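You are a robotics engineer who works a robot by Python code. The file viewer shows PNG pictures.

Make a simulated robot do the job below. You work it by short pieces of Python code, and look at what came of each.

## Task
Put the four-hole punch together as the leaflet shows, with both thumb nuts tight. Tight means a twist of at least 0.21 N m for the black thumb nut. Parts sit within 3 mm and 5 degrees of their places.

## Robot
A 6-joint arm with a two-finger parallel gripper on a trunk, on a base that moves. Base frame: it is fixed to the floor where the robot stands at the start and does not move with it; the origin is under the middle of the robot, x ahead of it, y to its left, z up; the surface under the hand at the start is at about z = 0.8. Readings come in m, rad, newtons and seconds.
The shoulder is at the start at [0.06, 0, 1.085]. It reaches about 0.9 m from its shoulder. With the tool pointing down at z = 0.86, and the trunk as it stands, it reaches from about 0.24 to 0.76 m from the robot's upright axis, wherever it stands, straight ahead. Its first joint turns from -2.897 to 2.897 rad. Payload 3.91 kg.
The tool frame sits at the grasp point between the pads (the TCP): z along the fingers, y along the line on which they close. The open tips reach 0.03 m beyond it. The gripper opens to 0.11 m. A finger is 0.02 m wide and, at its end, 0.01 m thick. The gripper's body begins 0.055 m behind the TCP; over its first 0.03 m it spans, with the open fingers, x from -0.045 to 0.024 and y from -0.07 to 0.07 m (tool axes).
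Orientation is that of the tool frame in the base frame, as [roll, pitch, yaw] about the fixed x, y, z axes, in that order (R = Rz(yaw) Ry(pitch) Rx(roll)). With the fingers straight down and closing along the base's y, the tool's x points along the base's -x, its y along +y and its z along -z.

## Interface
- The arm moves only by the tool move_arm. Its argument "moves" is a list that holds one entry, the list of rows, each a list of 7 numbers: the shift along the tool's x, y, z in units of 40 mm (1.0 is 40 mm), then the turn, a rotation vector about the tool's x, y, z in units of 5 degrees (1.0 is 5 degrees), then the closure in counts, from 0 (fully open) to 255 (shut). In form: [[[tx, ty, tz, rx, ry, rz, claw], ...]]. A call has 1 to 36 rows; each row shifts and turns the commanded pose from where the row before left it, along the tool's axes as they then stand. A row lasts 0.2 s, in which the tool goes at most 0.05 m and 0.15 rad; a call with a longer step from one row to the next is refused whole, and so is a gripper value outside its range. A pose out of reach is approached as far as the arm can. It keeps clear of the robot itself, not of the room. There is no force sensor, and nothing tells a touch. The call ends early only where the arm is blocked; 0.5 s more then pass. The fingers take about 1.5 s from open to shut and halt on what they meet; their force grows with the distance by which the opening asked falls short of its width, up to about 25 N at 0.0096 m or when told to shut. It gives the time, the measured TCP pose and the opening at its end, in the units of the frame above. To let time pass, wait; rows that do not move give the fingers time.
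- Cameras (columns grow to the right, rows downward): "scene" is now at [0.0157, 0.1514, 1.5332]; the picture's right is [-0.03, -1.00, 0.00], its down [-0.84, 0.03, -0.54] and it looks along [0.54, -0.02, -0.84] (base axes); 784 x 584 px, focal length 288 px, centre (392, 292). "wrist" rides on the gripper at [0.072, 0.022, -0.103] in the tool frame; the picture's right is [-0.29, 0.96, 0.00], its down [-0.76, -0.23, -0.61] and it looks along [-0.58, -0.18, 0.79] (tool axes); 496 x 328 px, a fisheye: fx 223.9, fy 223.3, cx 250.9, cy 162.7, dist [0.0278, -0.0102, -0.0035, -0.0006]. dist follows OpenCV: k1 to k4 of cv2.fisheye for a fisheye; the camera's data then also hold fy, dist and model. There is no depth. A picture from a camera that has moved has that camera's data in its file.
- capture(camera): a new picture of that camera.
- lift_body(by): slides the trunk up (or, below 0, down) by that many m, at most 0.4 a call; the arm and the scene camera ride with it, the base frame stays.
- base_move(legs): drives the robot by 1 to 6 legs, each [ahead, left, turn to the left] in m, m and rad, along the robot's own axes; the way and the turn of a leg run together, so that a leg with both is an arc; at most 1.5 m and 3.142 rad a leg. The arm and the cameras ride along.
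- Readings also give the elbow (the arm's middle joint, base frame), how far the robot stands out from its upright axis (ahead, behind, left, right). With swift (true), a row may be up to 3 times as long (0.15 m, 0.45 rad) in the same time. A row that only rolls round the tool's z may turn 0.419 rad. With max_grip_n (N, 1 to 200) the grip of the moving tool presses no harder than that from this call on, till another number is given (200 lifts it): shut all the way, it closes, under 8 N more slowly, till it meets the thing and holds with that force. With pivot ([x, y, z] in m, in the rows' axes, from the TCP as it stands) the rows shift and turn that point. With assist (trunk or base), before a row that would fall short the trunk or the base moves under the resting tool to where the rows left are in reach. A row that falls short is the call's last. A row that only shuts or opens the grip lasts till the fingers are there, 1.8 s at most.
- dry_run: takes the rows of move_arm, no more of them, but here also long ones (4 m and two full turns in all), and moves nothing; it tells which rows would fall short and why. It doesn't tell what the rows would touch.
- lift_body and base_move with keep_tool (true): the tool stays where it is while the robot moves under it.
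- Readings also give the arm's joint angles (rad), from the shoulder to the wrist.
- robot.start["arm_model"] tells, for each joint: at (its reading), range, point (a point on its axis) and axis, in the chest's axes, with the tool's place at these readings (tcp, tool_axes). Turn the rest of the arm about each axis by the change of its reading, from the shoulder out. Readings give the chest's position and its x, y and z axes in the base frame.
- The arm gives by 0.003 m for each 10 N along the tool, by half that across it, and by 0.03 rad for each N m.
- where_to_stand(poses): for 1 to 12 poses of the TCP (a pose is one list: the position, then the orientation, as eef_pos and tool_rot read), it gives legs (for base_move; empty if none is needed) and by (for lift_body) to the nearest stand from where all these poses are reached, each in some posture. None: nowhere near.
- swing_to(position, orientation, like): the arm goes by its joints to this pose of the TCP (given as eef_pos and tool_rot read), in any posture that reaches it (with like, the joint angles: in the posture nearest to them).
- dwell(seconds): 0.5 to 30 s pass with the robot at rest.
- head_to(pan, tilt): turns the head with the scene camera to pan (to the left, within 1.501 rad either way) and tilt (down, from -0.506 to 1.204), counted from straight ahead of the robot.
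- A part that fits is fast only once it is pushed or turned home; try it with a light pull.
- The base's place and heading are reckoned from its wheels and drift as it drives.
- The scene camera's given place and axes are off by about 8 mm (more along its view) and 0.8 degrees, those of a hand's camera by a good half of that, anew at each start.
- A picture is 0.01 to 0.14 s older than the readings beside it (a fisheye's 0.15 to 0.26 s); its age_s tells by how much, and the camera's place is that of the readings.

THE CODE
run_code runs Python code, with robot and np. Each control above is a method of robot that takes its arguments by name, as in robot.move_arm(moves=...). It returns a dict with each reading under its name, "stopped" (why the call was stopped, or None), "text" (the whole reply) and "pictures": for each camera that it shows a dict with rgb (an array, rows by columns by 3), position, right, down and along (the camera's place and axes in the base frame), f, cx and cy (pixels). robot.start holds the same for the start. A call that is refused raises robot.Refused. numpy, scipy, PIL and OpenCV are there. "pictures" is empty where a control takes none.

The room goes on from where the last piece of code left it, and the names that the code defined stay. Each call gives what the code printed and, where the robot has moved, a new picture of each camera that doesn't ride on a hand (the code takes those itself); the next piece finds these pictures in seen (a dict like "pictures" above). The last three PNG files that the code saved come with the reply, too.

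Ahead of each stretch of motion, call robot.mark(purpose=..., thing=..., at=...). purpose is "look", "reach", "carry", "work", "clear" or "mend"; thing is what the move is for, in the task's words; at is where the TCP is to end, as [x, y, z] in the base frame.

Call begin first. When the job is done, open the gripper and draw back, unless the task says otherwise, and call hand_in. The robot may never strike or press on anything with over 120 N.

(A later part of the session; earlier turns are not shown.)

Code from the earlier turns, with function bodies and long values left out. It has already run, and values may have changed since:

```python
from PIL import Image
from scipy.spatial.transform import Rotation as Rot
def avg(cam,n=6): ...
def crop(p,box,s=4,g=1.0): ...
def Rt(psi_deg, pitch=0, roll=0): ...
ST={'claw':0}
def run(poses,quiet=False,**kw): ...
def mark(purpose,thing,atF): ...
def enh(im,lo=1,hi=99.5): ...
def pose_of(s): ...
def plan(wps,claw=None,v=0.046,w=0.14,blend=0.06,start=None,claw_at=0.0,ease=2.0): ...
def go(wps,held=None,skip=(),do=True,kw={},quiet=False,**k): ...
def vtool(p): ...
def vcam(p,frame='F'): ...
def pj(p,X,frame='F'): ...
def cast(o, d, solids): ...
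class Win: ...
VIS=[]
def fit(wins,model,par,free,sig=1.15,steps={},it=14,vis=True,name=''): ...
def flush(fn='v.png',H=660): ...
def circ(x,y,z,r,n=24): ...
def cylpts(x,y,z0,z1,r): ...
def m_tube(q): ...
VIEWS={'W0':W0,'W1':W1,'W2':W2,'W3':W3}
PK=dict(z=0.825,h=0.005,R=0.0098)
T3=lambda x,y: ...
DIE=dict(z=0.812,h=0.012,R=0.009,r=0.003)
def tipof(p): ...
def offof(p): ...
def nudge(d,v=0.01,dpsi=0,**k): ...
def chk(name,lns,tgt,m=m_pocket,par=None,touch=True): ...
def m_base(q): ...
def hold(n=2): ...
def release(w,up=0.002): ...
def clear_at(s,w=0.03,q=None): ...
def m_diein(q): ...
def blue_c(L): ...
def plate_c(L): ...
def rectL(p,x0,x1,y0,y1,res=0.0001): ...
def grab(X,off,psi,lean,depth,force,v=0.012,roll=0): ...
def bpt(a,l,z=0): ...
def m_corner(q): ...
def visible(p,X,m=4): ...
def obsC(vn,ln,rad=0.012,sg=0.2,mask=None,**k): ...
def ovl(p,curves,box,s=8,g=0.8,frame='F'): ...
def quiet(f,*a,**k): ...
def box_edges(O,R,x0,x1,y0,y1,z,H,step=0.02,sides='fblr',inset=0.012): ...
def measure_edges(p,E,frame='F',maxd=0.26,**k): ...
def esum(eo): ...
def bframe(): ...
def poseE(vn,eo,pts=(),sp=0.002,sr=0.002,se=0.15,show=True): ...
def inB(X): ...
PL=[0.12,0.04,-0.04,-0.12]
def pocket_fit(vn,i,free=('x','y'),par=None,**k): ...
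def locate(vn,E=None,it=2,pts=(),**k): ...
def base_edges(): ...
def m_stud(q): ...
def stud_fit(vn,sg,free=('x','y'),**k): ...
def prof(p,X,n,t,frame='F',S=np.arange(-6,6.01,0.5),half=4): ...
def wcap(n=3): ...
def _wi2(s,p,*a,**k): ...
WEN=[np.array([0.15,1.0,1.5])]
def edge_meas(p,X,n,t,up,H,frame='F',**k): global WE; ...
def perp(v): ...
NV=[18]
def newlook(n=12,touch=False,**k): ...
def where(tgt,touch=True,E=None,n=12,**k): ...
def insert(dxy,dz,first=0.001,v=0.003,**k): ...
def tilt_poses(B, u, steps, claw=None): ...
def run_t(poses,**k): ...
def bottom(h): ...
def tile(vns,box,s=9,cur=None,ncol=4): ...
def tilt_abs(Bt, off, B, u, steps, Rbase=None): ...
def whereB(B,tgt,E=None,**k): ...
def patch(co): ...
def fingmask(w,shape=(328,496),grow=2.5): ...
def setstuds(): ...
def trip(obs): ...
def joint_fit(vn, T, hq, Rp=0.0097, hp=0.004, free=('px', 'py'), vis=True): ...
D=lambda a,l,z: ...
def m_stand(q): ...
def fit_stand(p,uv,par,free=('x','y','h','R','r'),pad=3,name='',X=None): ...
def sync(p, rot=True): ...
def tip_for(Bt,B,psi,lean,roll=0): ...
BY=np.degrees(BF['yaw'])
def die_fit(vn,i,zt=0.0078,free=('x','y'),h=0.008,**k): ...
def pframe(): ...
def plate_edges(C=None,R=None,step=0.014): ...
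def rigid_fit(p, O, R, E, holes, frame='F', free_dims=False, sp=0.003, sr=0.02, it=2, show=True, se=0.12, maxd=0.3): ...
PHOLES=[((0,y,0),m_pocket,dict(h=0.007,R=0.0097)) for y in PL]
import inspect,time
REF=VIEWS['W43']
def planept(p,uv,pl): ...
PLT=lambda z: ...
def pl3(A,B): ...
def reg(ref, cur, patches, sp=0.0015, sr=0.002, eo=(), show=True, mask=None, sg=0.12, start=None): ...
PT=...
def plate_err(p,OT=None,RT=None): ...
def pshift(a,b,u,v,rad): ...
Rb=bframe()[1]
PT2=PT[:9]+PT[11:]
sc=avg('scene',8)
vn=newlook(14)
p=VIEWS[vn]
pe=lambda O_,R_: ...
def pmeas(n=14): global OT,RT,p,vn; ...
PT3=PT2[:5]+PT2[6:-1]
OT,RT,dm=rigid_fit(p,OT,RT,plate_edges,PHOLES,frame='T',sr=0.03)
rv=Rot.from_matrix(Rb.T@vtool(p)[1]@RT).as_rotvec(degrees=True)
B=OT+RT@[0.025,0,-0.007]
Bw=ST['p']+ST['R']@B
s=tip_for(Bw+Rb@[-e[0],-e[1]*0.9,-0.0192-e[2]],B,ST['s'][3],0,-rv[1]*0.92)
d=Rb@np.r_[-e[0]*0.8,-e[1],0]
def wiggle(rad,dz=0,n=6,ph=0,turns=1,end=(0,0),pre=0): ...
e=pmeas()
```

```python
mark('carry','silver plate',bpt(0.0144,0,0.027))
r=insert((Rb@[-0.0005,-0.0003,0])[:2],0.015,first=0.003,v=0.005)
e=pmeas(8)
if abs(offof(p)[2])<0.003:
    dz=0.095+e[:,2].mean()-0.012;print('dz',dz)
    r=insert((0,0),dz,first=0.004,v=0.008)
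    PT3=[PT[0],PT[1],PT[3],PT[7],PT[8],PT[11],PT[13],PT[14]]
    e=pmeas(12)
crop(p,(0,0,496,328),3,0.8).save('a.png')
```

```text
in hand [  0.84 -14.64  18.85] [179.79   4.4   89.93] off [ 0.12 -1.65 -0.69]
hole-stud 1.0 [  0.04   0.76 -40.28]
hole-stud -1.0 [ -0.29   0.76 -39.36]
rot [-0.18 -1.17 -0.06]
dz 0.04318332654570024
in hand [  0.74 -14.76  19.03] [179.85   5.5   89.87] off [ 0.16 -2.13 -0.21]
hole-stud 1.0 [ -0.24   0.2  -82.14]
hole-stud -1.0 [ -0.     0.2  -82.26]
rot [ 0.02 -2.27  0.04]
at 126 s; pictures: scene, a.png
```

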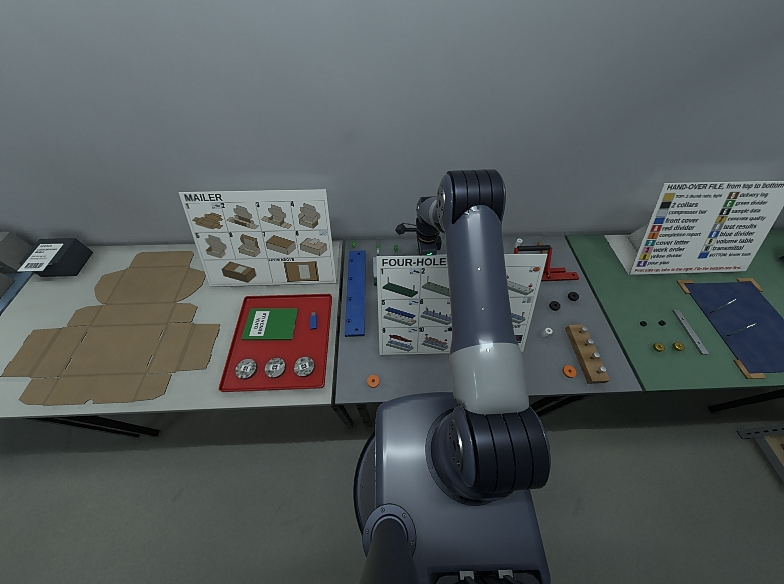

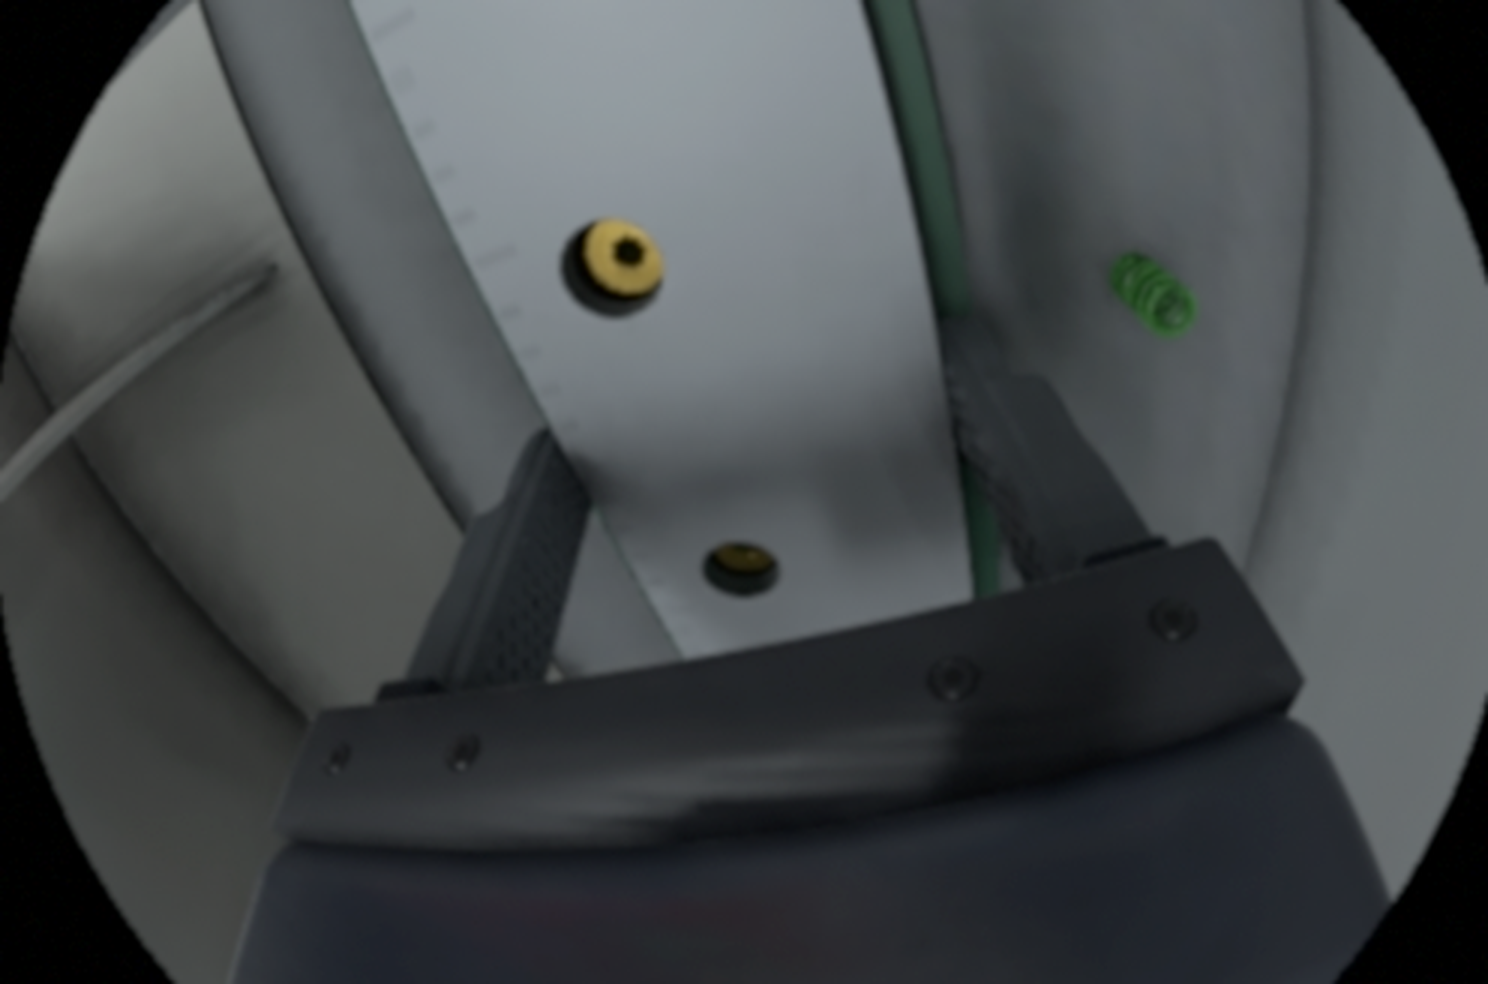

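```python
P,Q=vtool(p)
for nm,X in (('back tip in',[0,0.041,0.03]),('back tip out',[0,0.051,0.03]),('front tip in',[0,-0.041,0.03]),('front tip out',[0,-0.051,0.03])): print(nm,(inB(P+Q@X)*1000).round(1))
for l in (0.04,-0.04): print('hole bottom',(inB(P+Q@(OT+RT@[0,l,-0.007]))*1000).round(2))
eo=measure_edges(p,plate_edges(OT,RT),'T',rng=0.002,maxd=0.3);print([(e['nm'],round(float(e['X'][0]),3),round(float(e['d']*1000),2)) for e in eo])
WEN[0]=np.array([0.15,1.0,1.5]);eo=measure_edges(p,base_edges(),rng=0.002);print([(e['nm'],round(float(inB(e['X'])[1]),3),round(float(e['d']*1000),2)) for e in eo]);WEN[0]=np.array([1,.5,.5])
cv=lambda:[np.array([P+Q@(OT+RT@(np.array([0,l,z])+c)) for c in circ(0,0,0,0.0098) for l in (0.04,-0.04) for z in (0,-0.007)]),np.vstack([circ(*bpt(0,l,0.0075),r_) for l in (0.04,-0.04) for r_ in (0.0095,0.003)])]
a=np.hstack([np.asarray(ovl(p,cv(),b,14)) for b in ((180,62,230,112),(222,162,272,212))]);Image.fromarray(a).save('a.png');print(DIE,PK)
```

```text
back tip in [54.7 -0.6  4.7]
back tip out [64.7 -0.6  4.1]
front tip in [-27.2  -0.5   9.3]
front tip out [-37.2  -0.5   9.9]
hole bottom [-0.13 40.18 11.83]
hole bottom [ -0.07 -39.82  11.8 ]
[('f', -0.057, 0.05), ('f', -0.042, -0.18), ('f', 0.029, -0.04), ('f', 0.044, 0.03), ('f', 0.058, 0.05), ('f', 0.072, -0.01), ('f', 0.087, -0.01), ('f', 0.101, -0.05), ('b', -0.042, 0.04), ('b', -0.028, 0.0), ('b', 0.03, -0.01), ('b', 0.044, -0.02), ('b', 0.058, -0.02)]
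[('f', 0.048, -1.72), ('b', 0.021, 0.68), ('b', 0.034, 0.69), ('b', 0.048, 0.62)]
{'z': 0.8155, 'h': 0.0115, 'R': 0.009, 'r': 0.003} {'z': 0.8197, 'h': 0.004, 'R': 0.0095}
at 126 s; pictures: a.png
```

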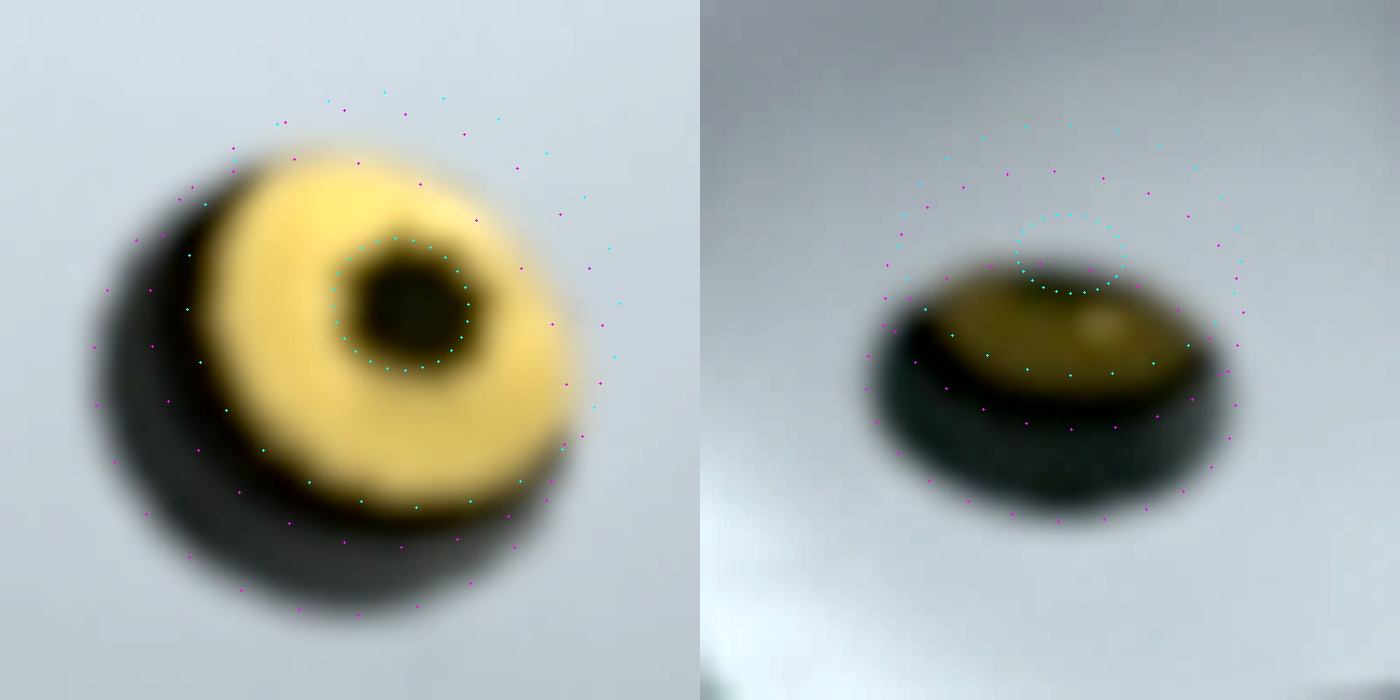

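```python
B=OT+RT@[0.025,0,-0.007];Bw=ST['p']+ST['R']@B
s=tip_for(Bw+Rb@[0.0006,-0.0006,-0.0050],B,ST['s'][3],0,1.5)
r=go([s],w=0.015,v=0.002,quiet=True);run(hold(1),quiet=True)
e=pmeas(12);P,Q=vtool(p)
print('back tip',(inB(P+Q@[0,0.051,0.03])*1000).round(1),'hole bottom',(inB(P+Q@(OT+RT@[0,0,-0.007]))*1000).round(2))
a=np.hstack([np.asarray(ovl(p,cv(),b,14)) for b in ((180,62,230,112),(222,162,272,212))]);Image.fromarray(a).save('a.png')
```

```text
in hand [  0.73 -14.81  18.87] [178.19   4.85  89.66] off [ 0.12 -1.84  1.17]
hole-stud 1.0 [ -0.42  -0.25 -90.85]
hole-stud -1.0 [  1.1   -0.09 -81.06]
rot [-1.86 -3.4   0.35]
back tip [65.5 -0.8  1.8] hole bottom [ 0.38 -0.34  7.56]
at 127 s; pictures: scene, a.png
```

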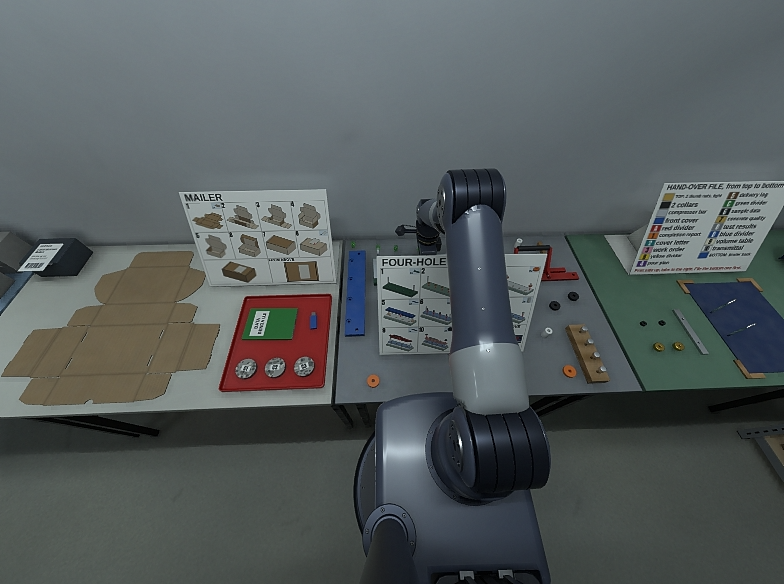

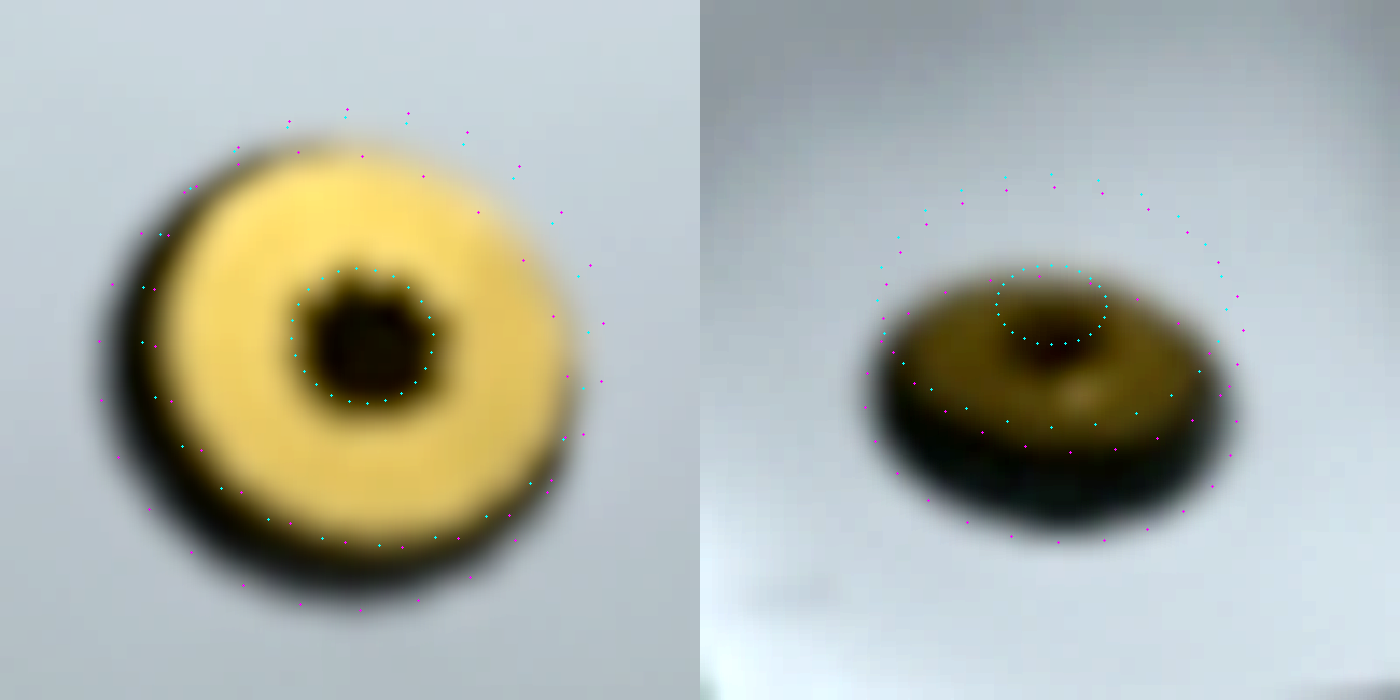

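```python
pv=VIEWS['W%d'%(NV[0]-1)]
for uv,rad in (((502,254),6),((400,20),5),((512,312),4),((428,125),4),((464,215),4),((660,580),4),((685,607),4)): print(uv,pshift(pv,p,*T3(*uv),rad))
O3,R3,_=rigid_fit(p,np.array([0.00074,-0.01476,0.01903]),Rot.from_euler('xyz',[179.85,5.0,89.87],degrees=True).as_matrix(),plate_edges,[],frame='T',sr=0.03,sp=0.001);print(O3*1000,Rot.from_matrix(R3).as_euler('xyz',degrees=True))
a=np.hstack([np.asarray(enh(crop(v,(100,0,360,230),3,0.8))) for v in (pv,p)]);Image.fromarray(a).save('a.png')
```

```text
(502, 254) (array([ 0.66, -0.7 ]), 0.17)
(400, 20) (array([1.95, 0.13]), 0.2)
(512, 312) (array([ 0.31, -0.57]), 0.24)
(428, 125) (array([ 1.3 , -0.39]), 0.22)
(464, 215) (array([ 1.1 , -0.67]), 0.26)
(660, 580) (array([-0.16,  1.32]), 0.29)
(685, 607) (array([0.35, 1.51]), 0.46)
O [ 0.0007 -0.0148  0.0188] +- [0.14 1.   0.5 ] rot +- [0.09 1.48 0.05] dims [0. 0.] edges {'b': (5, 0.05), 'f': (8, 0.03)} holes [] []
[  0.717  -14.7816  18.8163] [178.1088   4.8044  89.6266]
at 127 s; pictures: a.png
```

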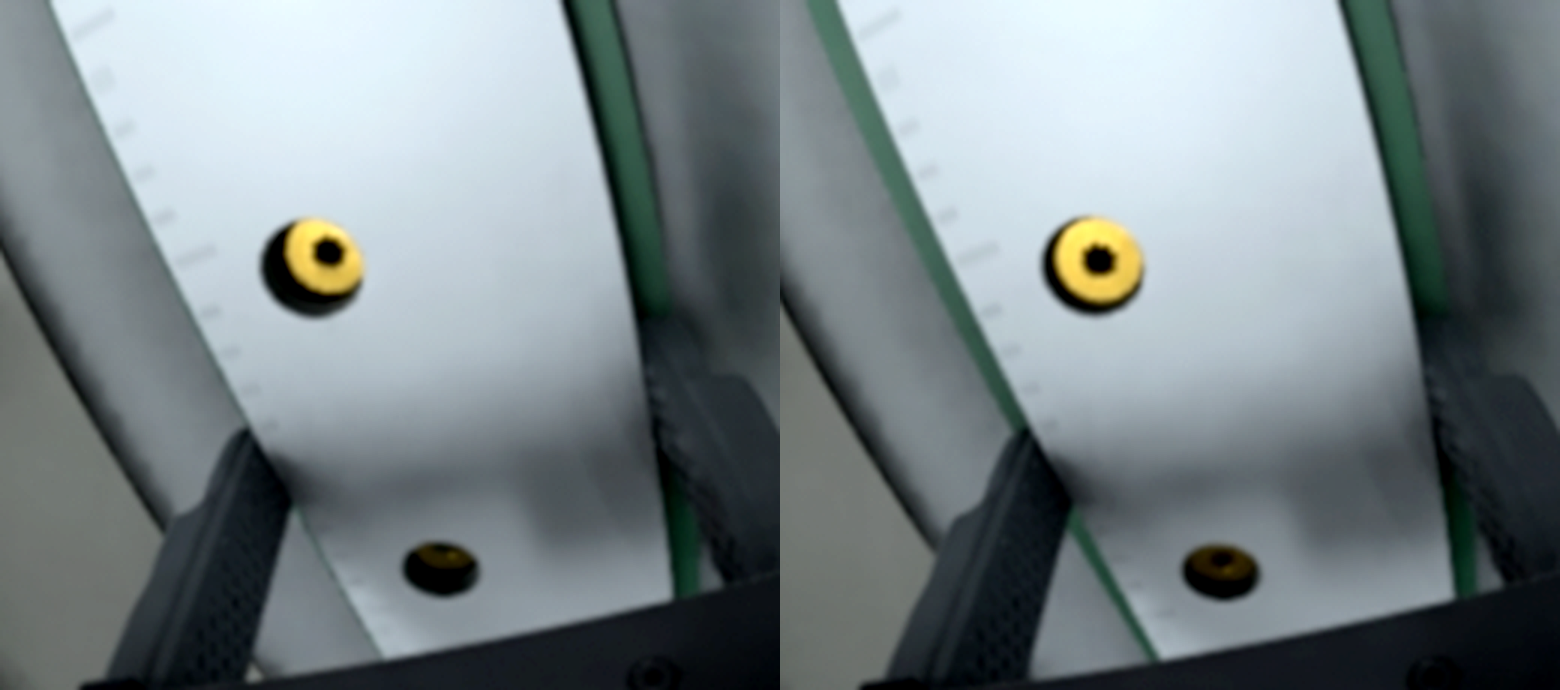

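```python
VIS.clear()
X=bpt(0,-0.12,0.0078)
for vs in (['W34'],['W35'],['W36'],['W43'],['W34','W35','W36','W43']):
    ws=[Win(VIEWS[v],cylpts(X[0],X[1],X[2]-0.008,X[2]+0.002,0.009),pad=3) for v in vs]
    zb=bpt(0,0)[2]
    q=quiet(fit,ws,lambda q:m_tube(dict(q,h=q['z']-zb)),dict(DIE,x=X[0],y=X[1],z=X[2]),['x','y','z'],vis=len(vs)==1)
    print(vs,(inB([q['x'],q['y'],q['z']])*1000).round(2),round(q['rms'],2))
flush(H=600)
Image.fromarray(np.hstack([np.asarray(enh(crop(VIEWS[v],tuple(int(t) for t in np.r_[pj(VIEWS[v],X)-25,pj(VIEWS[v],X)+25].round()),8,0.7))) for v in ('W34','W36','W43')])).save('a.png')
sc=avg('scene',8);enh(crop(sc,(360,225,560,285),8)).save('b.png')
```

```text
code17:96: RuntimeWarning: divide by zero encountered in scalar divide
  dx=-np.linalg.solve(H+lam*np.diag(np.diag(H))+1e-9*np.eye(len(x)),g); dx*=min(1,8/np.abs(dx).max()); r2=f(x+dx*steps)
numpy/_core/fromnumeric.py:3860: RuntimeWarning: Mean of empty slice.
  return _methods._mean(a, axis=axis, dtype=dtype,
numpy/_core/_methods.py:144: RuntimeWarning: invalid value encountered in scalar divide
  ret = ret.dtype.type(ret / rcount)
Traceback (most recent call last):
  File "code110", line 6, in <module>
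    q=quiet(fit,ws,lambda q:m_tube(dict(q,h=q['z']-zb)),dict(DIE,x=X[0],y=X[1],z=X[2]),['x','y','z'],vis=len(vs)==1)
  File "code42", line 5, in quiet
    with contextlib.redirect_stdout(io.StringIO()): return f(*a,**k)
                                                           ~^^^^^^^^
  File "code17", line 110, in fit
    syn=w.res(model(par),par['sig'],True); lo,hi=np.percentile(w.im[w.m],[0.5,99.5]); n=lambda a:np.clip((a-lo)/(hi-lo)*235+10,0,255)
                                                 ~~~~~~~~~~~~~^^^^^^^^^^^^^^^^^^^^^^
IndexError: index -1 is out of bounds for axis 0 with size 0
at 127 s; pictures: none, as the robot has not moved
```

```python
VIS.clear();ok=[]
for k,v in VIEWS.items():
    if k[0]=='W' and 27<=int(k[1:])<=43:
        u=pj(v,X);m=fingmask(v['w'])
        if 10<u[0]<486 and 10<u[1]<318 and m[int(u[1]),int(u[0])] and ((X-vcam(v)[0])@vcam(v)[1])[2]>0: ok.append(k);print(k,u,inB(vcam(v)[0]).round(3))
Image.fromarray(np.hstack([np.asarray(ovl(VIEWS[v],[circ(*bpt(0,-0.12,0.0075),0.009),circ(*bpt(0,-0.12,0),0.0095)],tuple(int(t) for t in np.r_[pj(VIEWS[v],X).round()-25,pj(VIEWS[v],X).round()+25]),7,0.7)) for v in ok[-4:]])).save('a.png')
sc=avg('scene',8);enh(crop(sc,(360,225,560,285),8)).save('b.png')
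tile([k for k in VIEWS if k[0]=='W' and 24<=int(k[1:])<=31],(215,110,295,190),5).save('c.png')
```

```text
Traceback (most recent call last):
  File "code111", line 3, in <module>
    if k[0]=='W' and 27<=int(k[1:])<=43:
                         ~~~^^^^^^^
ValueError: invalid literal for int() with base 10: '5b'
at 127 s; pictures: none, as the robot has not moved
```

```python
VIS.clear();ok=[]
for k in ['W%d'%i for i in range(27,44)]:
    v=VIEWS[k];u=pj(v,X);m=fingmask(v['w'])
    if 10<u[0]<486 and 10<u[1]<318 and m[int(u[1]),int(u[0])] and ((X-vcam(v)[0])@vcam(v)[1])[2]>0: ok.append(k);print(k,u,inB(vcam(v)[0]).round(3),v['w'])
Image.fromarray(np.hstack([np.asarray(ovl(VIEWS[v],[circ(*bpt(0,-0.12,0.0075),0.009),circ(*bpt(0,-0.12,0),0.0095)],tuple(int(t) for t in np.r_[pj(VIEWS[v],X).round()-25,pj(VIEWS[v],X).round()+25]),8,0.7)) for v in ok[-4:]])).save('a.png')
sc=avg('scene',8);enh(crop(sc,(360,225,560,285),8)).save('b.png')
tile(['W%d'%i for i in range(24,32)],(215,110,295,190),5).save('c.png')
```

```text
W27 [252.4882 139.501 ] [-0.015 -0.168  0.143] 0.0161
W28 [252.0731 137.1598] [-0.015 -0.167  0.144] 0.0161
W29 [248.7664 137.2881] [-0.017 -0.167  0.144] 0.0161
W30 [248.7784 137.1659] [-0.017 -0.166  0.143] 0.0161
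W31 [247.943  137.7491] [-0.017 -0.166  0.143] 0.026
W43 [269.5237 175.2502] [0.033 0.072 0.229] 0.0954
at 127 s; pictures: a.png, b.png, c.png
```

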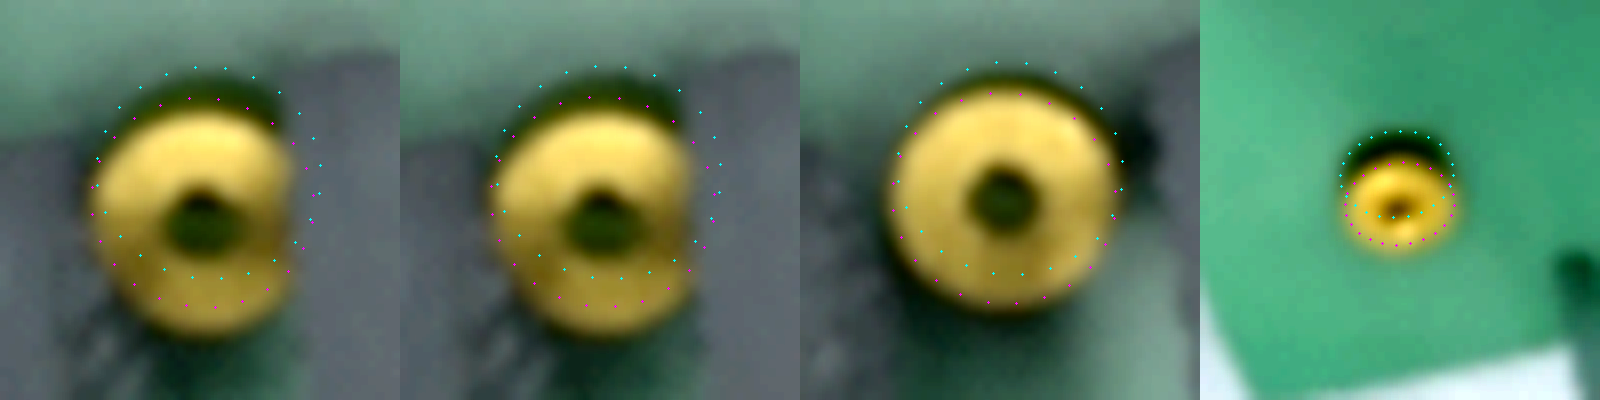

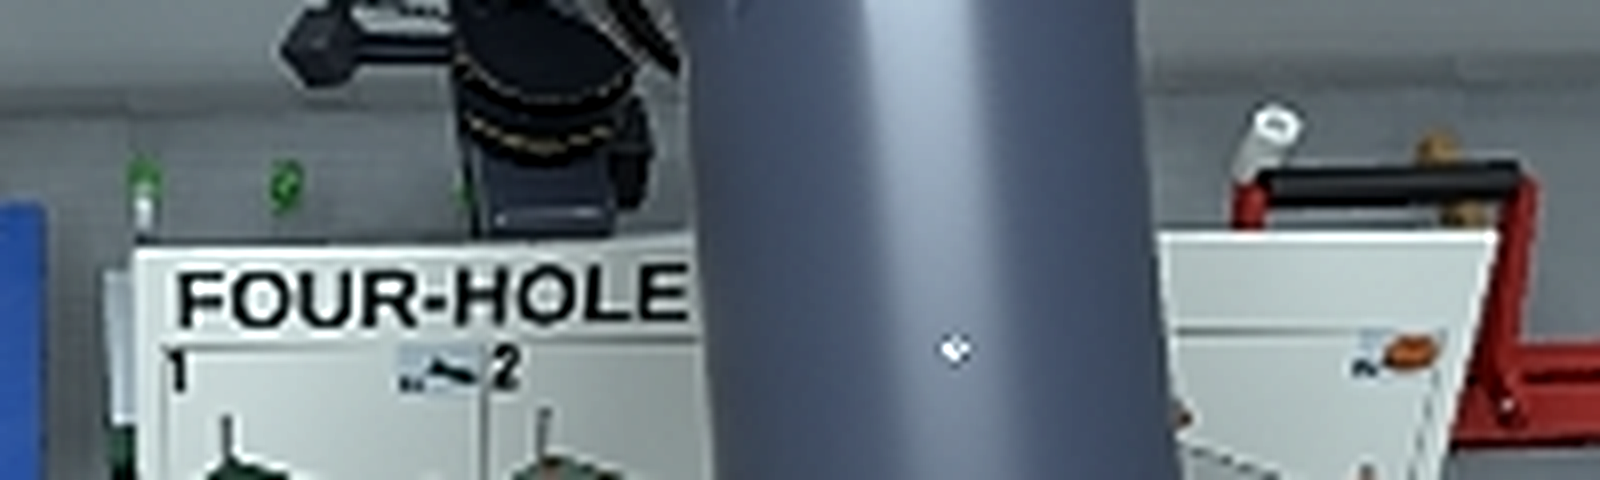

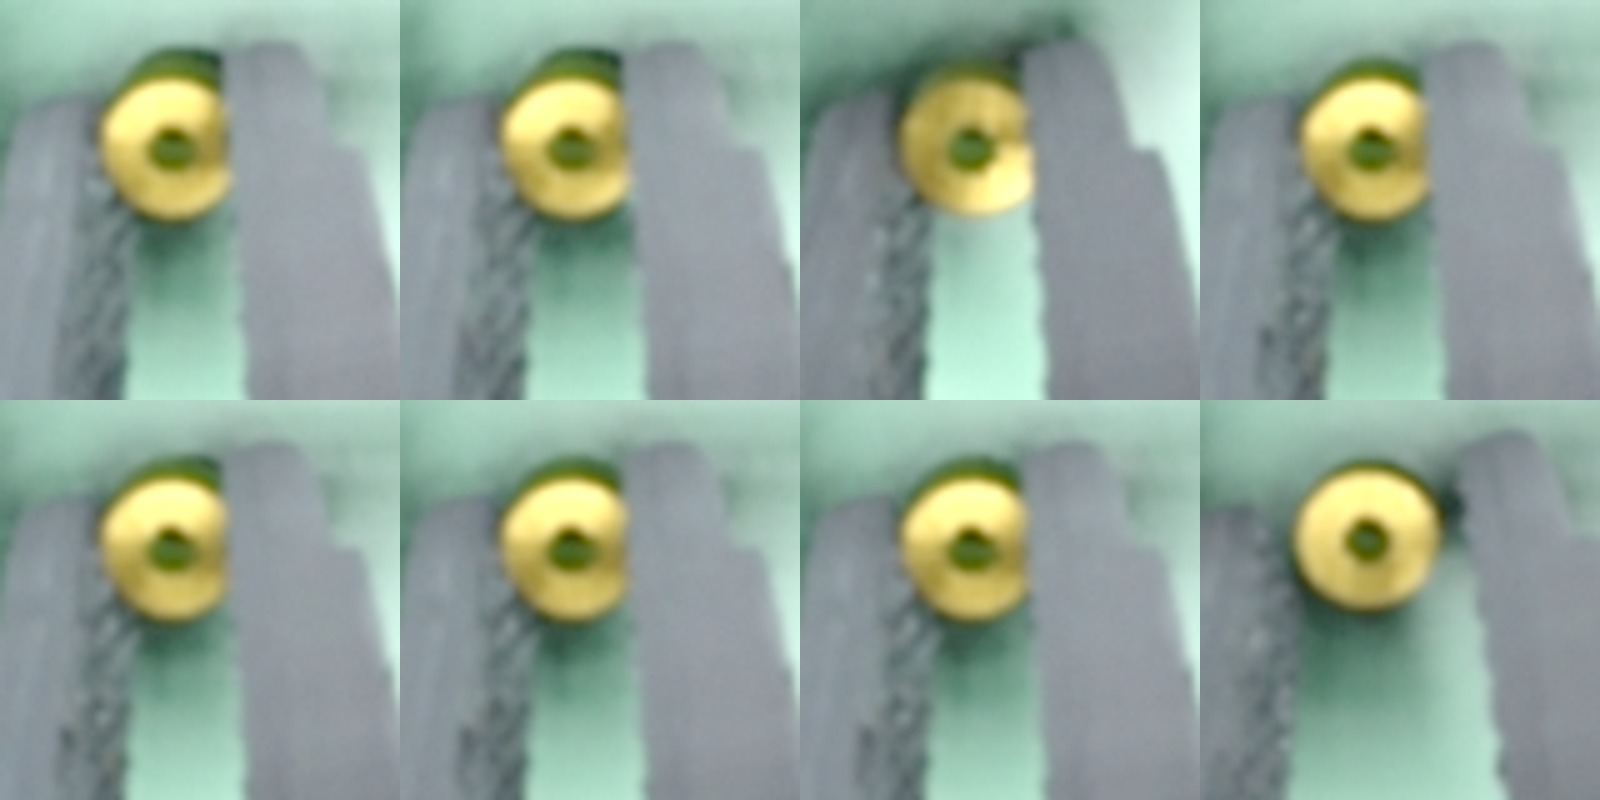

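```python
mark('clear','silver plate',tipof(p)+[0,0,0.03])
r=release(0.092,up=0);run(hold(1),quiet=True)
vn=newlook(12);p=VIEWS[vn];x=reg(REF,p,PT3,show=False)
WEN[0]=np.array([0.15,1.0,1.5]);locate(vn,pts=[(bpt(0,0.04,0.0075),pj(p,bpt(0,0.04,0.0075)),1.0)]);WEN[0]=np.array([1,.5,.5])
O4,R4,_=rigid_fit(p,bpt(0,0,0.007),Rb,plate_edges,[],sr=0.03,sp=0.003);print(inB(O4)*1000,Rot.from_matrix(Rb.T@R4).as_rotvec(degrees=True))
crop(p,(0,0,496,328),3,0.8).save('a.png')
```

```text
W60 corr [ 1.47  1.43 -0.64] +- [0.11 0.68 0.14] [0.08 0.01 0.18] edges {'b': (6, 0.05), 'f': (7, 0.07)} pts [[1.34, -0.66]] tip-cmd [ 0.21 -1.87 -0.89]
O [0.6436 0.0294 0.8341] +- [0.26 3.   0.36] rot +- [0.09 1.7  0.04] dims [-0. -0.] edges {'b': (8, 0.05), 'f': (8, 0.09)} holes [] []
[ 0.0496  0.0138 14.3239] [-1.713   0.2121  0.3412]
at 128 s; pictures: scene, a.png
```

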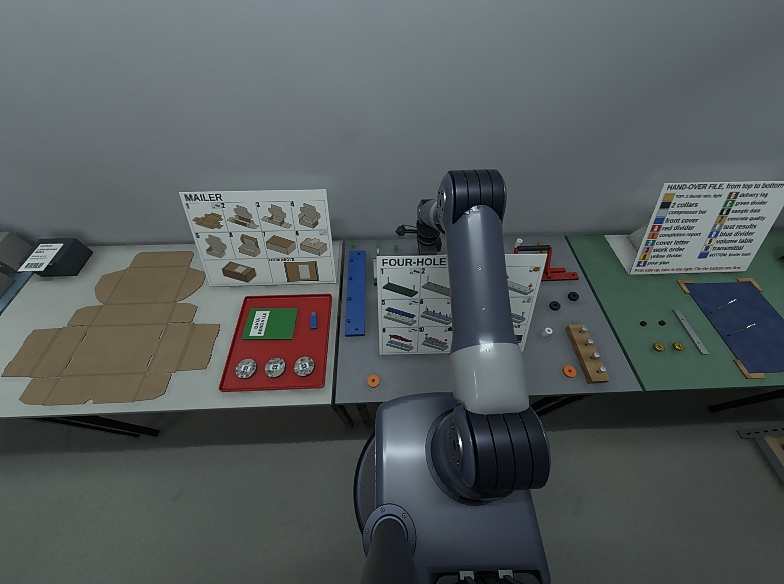

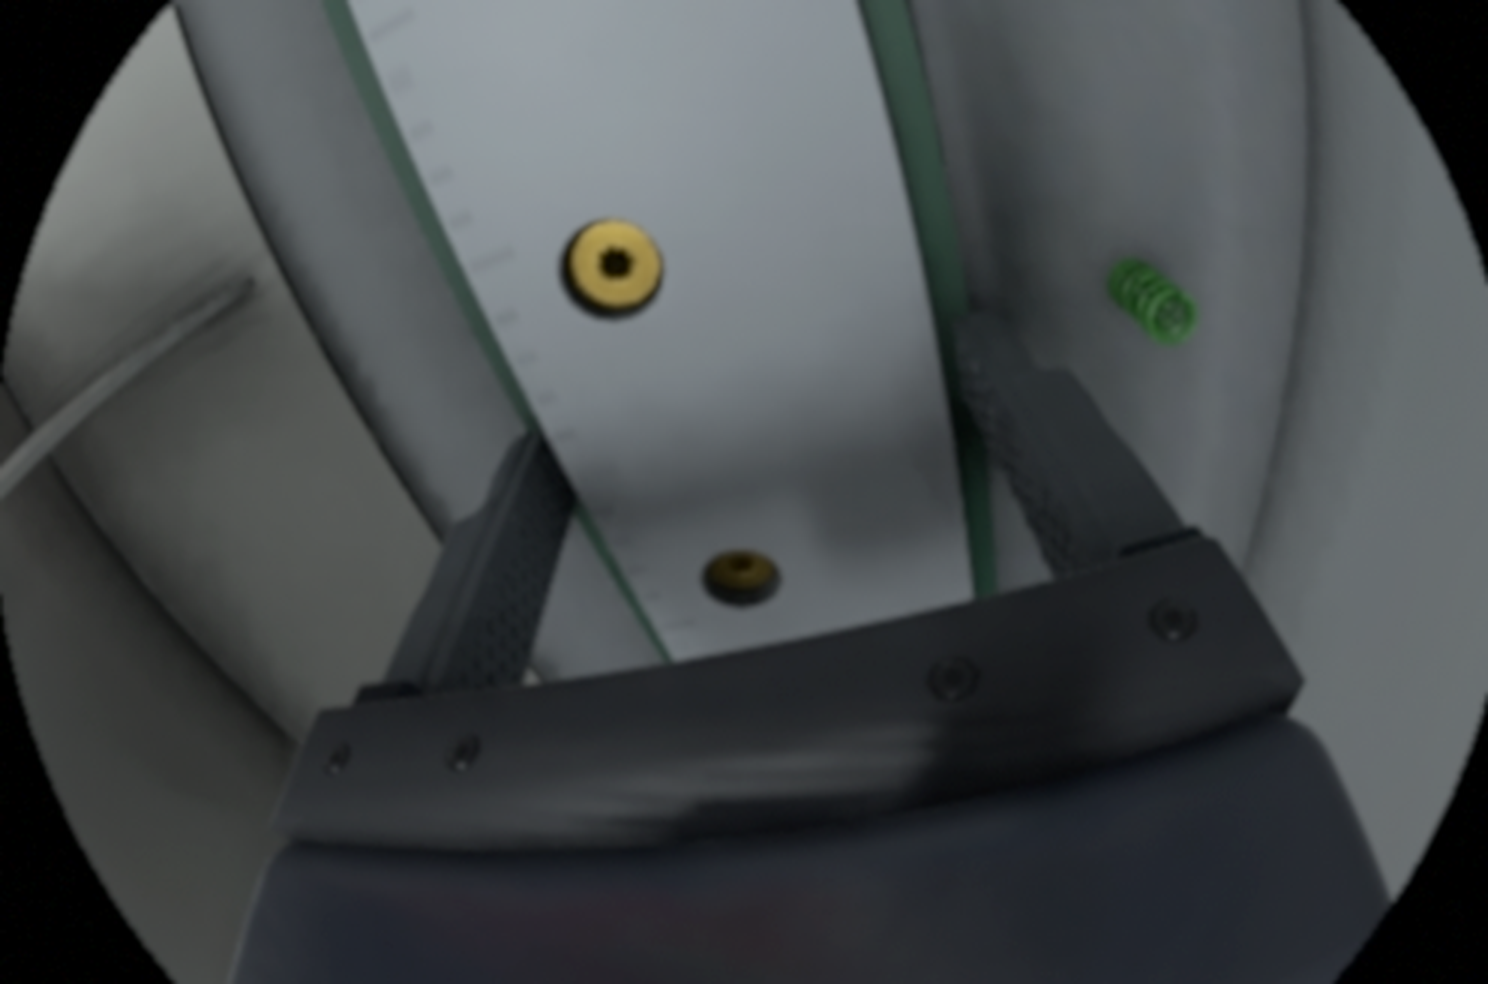

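```python
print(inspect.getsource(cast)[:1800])
def hole_die(p,Op,Rp,i,H=0.0075,zt=0.0077,free=('x','y','dx','dy'),vis=True):
    Xh=Op+Rp@[0,PL[i],0];Xd=bpt(0,PL[i],zt)
    def mod(q): return [(('b',-2,2,-2,2,-q['H'],0),[('c',0,0,-1,1,q['R'])],Xh+Rp@[q['x'],q['y'],0],Rp),(('c',0,0,-0.012,0,0.009),[('c',0,0,-1,1,q['r'])],Xd+Rb@[q['dx'],q['dy'],q['dz']],Rb)]
    best=None
    for dy in (-0.001,0,0.001):
        q=quiet(fit,[Win(p,Xh+circ(0,0,0,0.0098)@Rp.T,pad=4)],mod,dict(x=0,y=0,dx=0,dy=dy,dz=0,R=0.0098,H=H,r=0.003),list(free),vis=False)
        if best is None or q['rms']<best['rms']: best=q
    q=quiet(fit,[Win(p,Xh+circ(0,0,0,0.0098)@Rp.T,pad=4)],mod,best,list(free),vis=vis)
    h=inB(Xh+Rp@[q['x'],q['y'],-q['H']]);d=inB(Xd+Rb@[q['dx'],q['dy'],q['dz']]);print('hole',i+1,'bottom',((h-[0,PL[i],0])*1000).round(2),'die',((d-[0,PL[i],0])*1000).round(2),'die-hole',((d-h)*1000).round(2),{k:round(float(q[k])*1000,2) for k in free[4:]},'rms %.2f'%q['rms']);return q
VIS.clear()
for i in (1,2): hole_die(p,O4,R4,i);hole_die(p,O4,R4,i,free=('x','y','dx','dy','R','H','r'),vis=False)
for i in (1,2,3): die_fit('W43',i,free=('x','y','h','R'))
flush(H=600)
```

```text
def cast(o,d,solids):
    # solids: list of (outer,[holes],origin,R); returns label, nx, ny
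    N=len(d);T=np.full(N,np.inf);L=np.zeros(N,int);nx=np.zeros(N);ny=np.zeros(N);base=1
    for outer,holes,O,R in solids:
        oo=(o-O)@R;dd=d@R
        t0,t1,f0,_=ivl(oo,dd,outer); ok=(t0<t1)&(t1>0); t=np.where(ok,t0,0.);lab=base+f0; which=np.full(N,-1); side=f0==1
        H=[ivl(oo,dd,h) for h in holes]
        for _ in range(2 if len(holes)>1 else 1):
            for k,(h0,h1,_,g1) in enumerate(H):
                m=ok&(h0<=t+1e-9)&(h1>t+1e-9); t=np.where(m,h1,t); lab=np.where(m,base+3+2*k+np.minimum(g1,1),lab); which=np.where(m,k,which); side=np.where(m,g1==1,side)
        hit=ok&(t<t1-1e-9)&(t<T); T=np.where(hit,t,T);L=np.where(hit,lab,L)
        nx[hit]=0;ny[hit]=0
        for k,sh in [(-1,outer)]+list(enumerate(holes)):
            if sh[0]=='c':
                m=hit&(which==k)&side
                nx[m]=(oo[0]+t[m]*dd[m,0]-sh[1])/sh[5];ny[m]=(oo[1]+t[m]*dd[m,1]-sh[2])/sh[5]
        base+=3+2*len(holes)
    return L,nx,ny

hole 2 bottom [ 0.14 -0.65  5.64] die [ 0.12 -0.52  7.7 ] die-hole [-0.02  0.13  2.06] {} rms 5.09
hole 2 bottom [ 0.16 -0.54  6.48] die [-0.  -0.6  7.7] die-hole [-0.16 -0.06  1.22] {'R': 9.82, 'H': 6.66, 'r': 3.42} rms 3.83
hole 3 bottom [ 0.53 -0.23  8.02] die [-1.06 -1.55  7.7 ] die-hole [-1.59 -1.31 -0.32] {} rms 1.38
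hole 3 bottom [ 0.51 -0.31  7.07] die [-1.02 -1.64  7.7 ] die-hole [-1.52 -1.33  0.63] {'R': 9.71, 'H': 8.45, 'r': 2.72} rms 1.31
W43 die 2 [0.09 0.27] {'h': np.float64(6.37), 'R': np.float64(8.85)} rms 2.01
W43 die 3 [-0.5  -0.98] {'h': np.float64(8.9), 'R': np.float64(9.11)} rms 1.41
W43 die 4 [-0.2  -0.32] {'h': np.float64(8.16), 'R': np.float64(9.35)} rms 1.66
at 128 s; pictures: v.png
```

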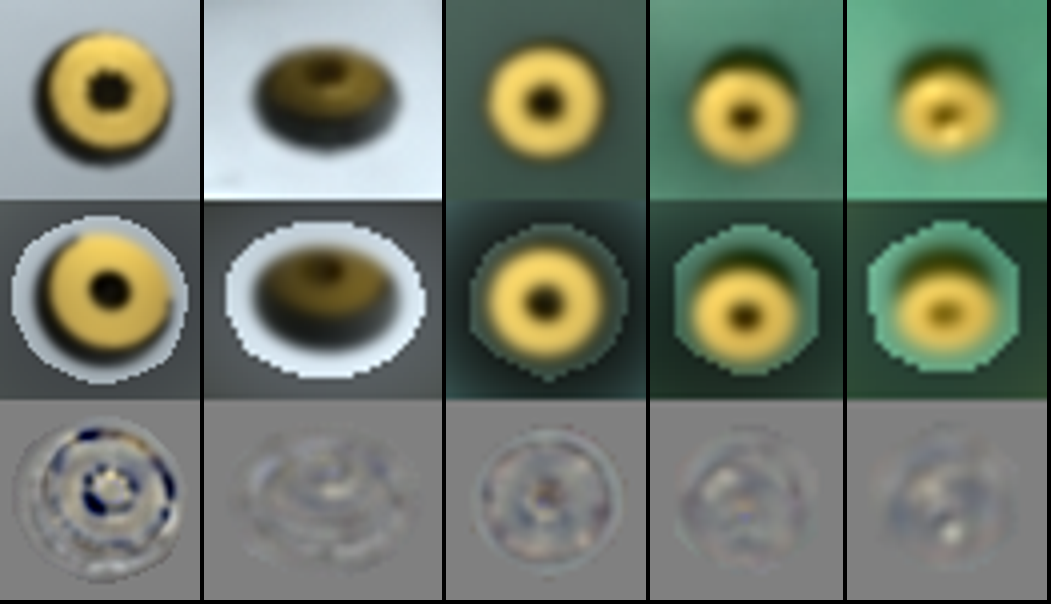

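```python
P,Q=vtool(p);print('tip',inB(tipof(p))*1000,Rot.from_matrix(Q@Rt(BY-90).T).as_rotvec(degrees=True),ST['s'])
mark('mend','silver plate',bpt(0.014,0,0.031))
tg=bpt(0.0143,-0.0005,0.0095)-offof(p)
poses,s=plan([(*tg,BY-90,0,0)],v=0.006,w=0.02)
r=run(poses+[(poses[-1][0],poses[-1][1],255)],max_grip_n=15);ST['s']=s;run(hold(1),quiet=True)
def pstate(n=12,holes=(1,2)):
    global vn,p,O4,R4
    vn=newlook(n);p=VIEWS[vn];x=reg(REF,p,PT3,show=False)
    X=bpt(0,0.04,0.0075);WEN[0]=np.array([0.15,1.0,1.5]);locate(vn,pts=[(X,pj(p,X),0.5)]);WEN[0]=np.array([1,.5,.5])
    O4,R4,_=rigid_fit(p,O4,R4,plate_edges,[],sr=0.03,sp=0.003,show=False);print('plate',(inB(O4)*1000).round(2),Rot.from_matrix(Rb.T@R4).as_rotvec(degrees=True).round(2),'tip',(inB(tipof(p))*1000).round(2))
    VIS.clear()
    for i in holes: hole_die(p,O4,R4,i)
    VIS.clear();crop(p,(0,0,496,328),3,0.8).save('a.png')
pstate()
```

```text
tip [14.5828 -0.8886  0.9934] [0.1946 1.5886 0.11  ] [  0.658    0.031    0.8217 -87.3781   0.       1.5   ]
t 129.8 meas [0.658  0.0291 0.8611] err mm [ 0.3 -2.3  0.9] rot err [ 0.07 -0.2  -0.09] open 0.0821 q [-0.045, 1.208, 0.0, 1.049, 0.002, 0.881, 1.569]
W61 corr [1.07 1.35 0.12] +- [0.13 0.38 0.12] [0.08 0.03 0.13] edges {'b': (5, 0.05), 'f': (9, 0.04)} pts [[0.96, -0.31]] tip-cmd [ 0.23 -1.74 -0.52]
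plate [-0.34 -0.21 14.22] [-1.86  0.21  0.3 ] tip [14.33 -0.37  9.87]
hole 2 bottom [-0.24 -1.16  5.45] die [-0.1 -0.8  7.7] die-hole [0.15 0.36 2.25] {} rms 3.87
hole 3 bottom [ 0.08 -0.82  8.03] die [-1.75 -2.33  7.7 ] die-hole [-1.83 -1.51 -0.33] {} rms 1.52
at 130 s; pictures: scene, a.png
```

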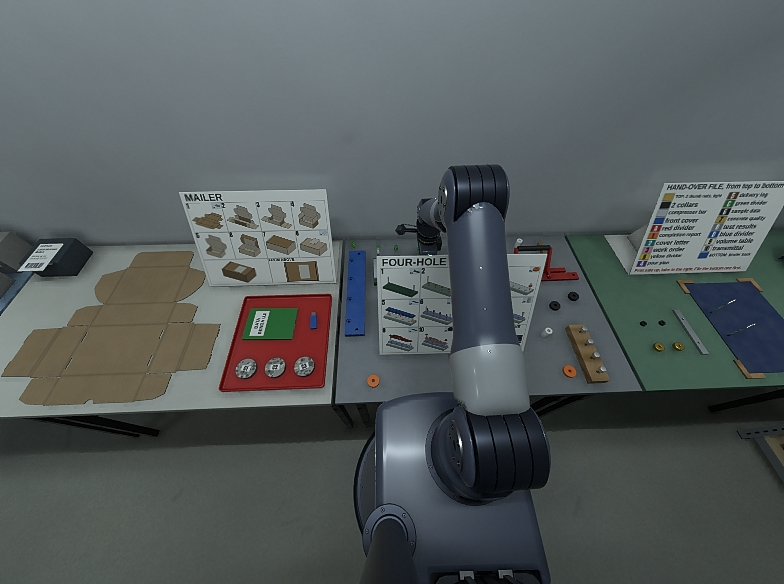

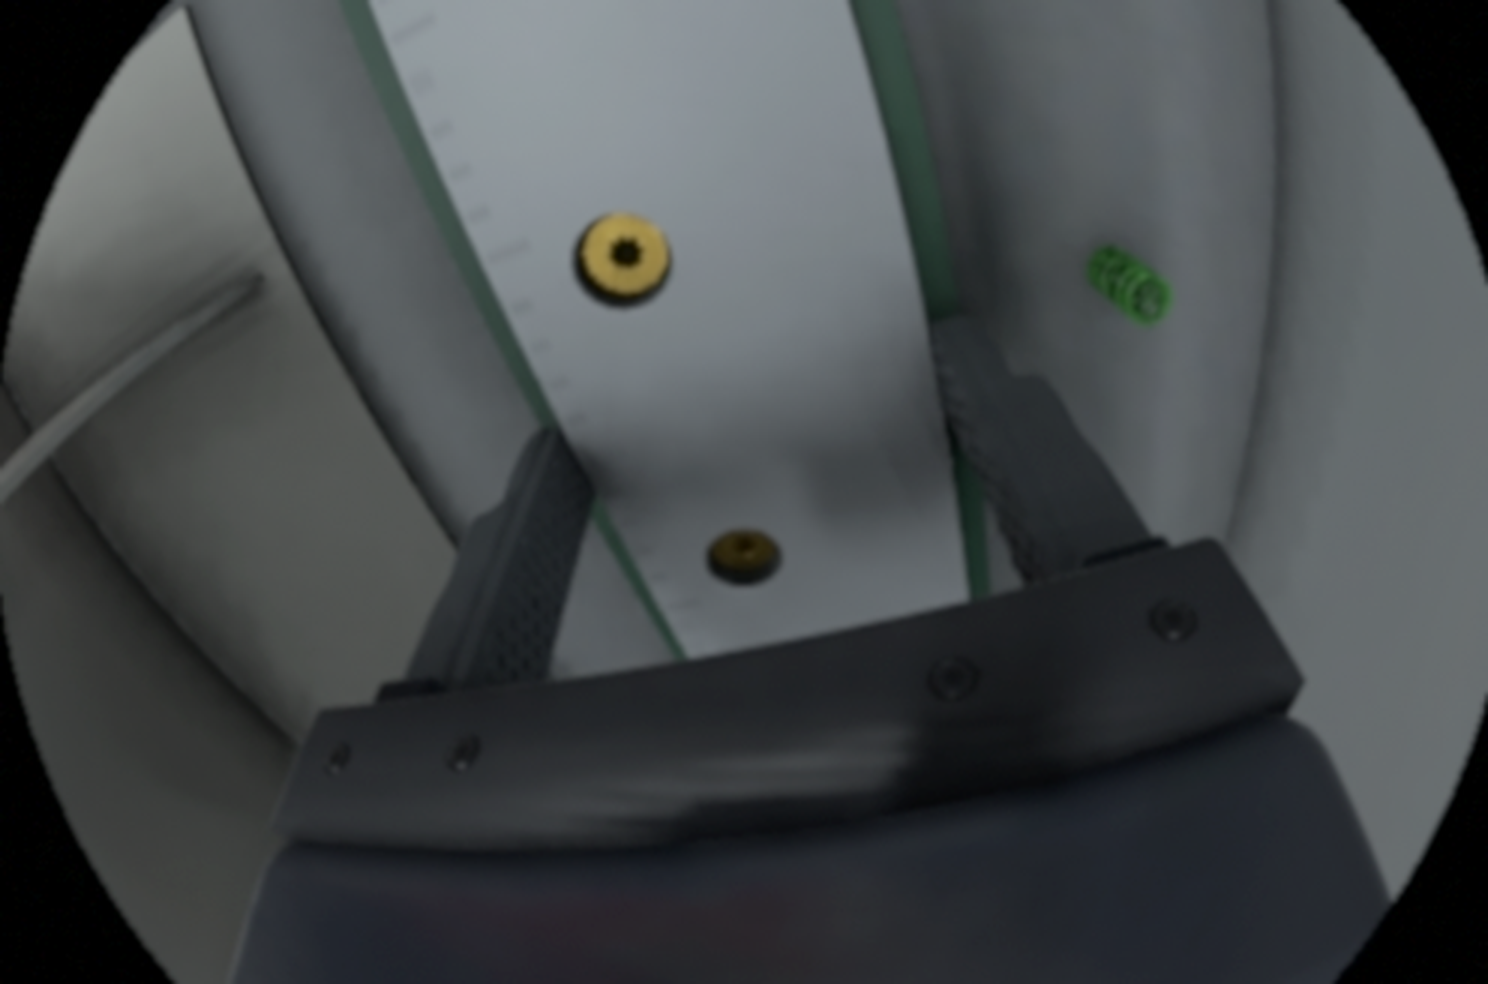

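```python
r=nudge([0,0,0.0027],v=0.003,dpsi=-0.15,quiet=True);run(hold(1),quiet=True)
pstate()
tile(['W%d'%i for i in range(NV[0]-3,NV[0]+1)],(226,168,270,208),9).save('b.png')
```

```text
W62 corr [ 0.69  0.44 -0.49] +- [0.13 0.36 0.13] [0.07 0.02 0.17] edges {'b': (5, 0.05), 'f': (8, 0.08)} pts [[0.83, -0.26]] tip-cmd [-0.37 -1.97 -3.19]
plate [-0.92 -0.44 14.18] [-1.82  0.24  0.07] tip [13.72 -0.57  9.9 ]
hole 2 bottom [-0.64 -1.35  5.44] die [-0.1  -0.81  7.7 ] die-hole [0.54 0.54 2.26] {} rms 3.84
hole 3 bottom [-0.69 -1.02  7.96] die [-0.92 -2.61  7.7 ] die-hole [-0.23 -1.59 -0.26] {} rms 1.49
at 131 s; pictures: scene, a.png, b.png
```

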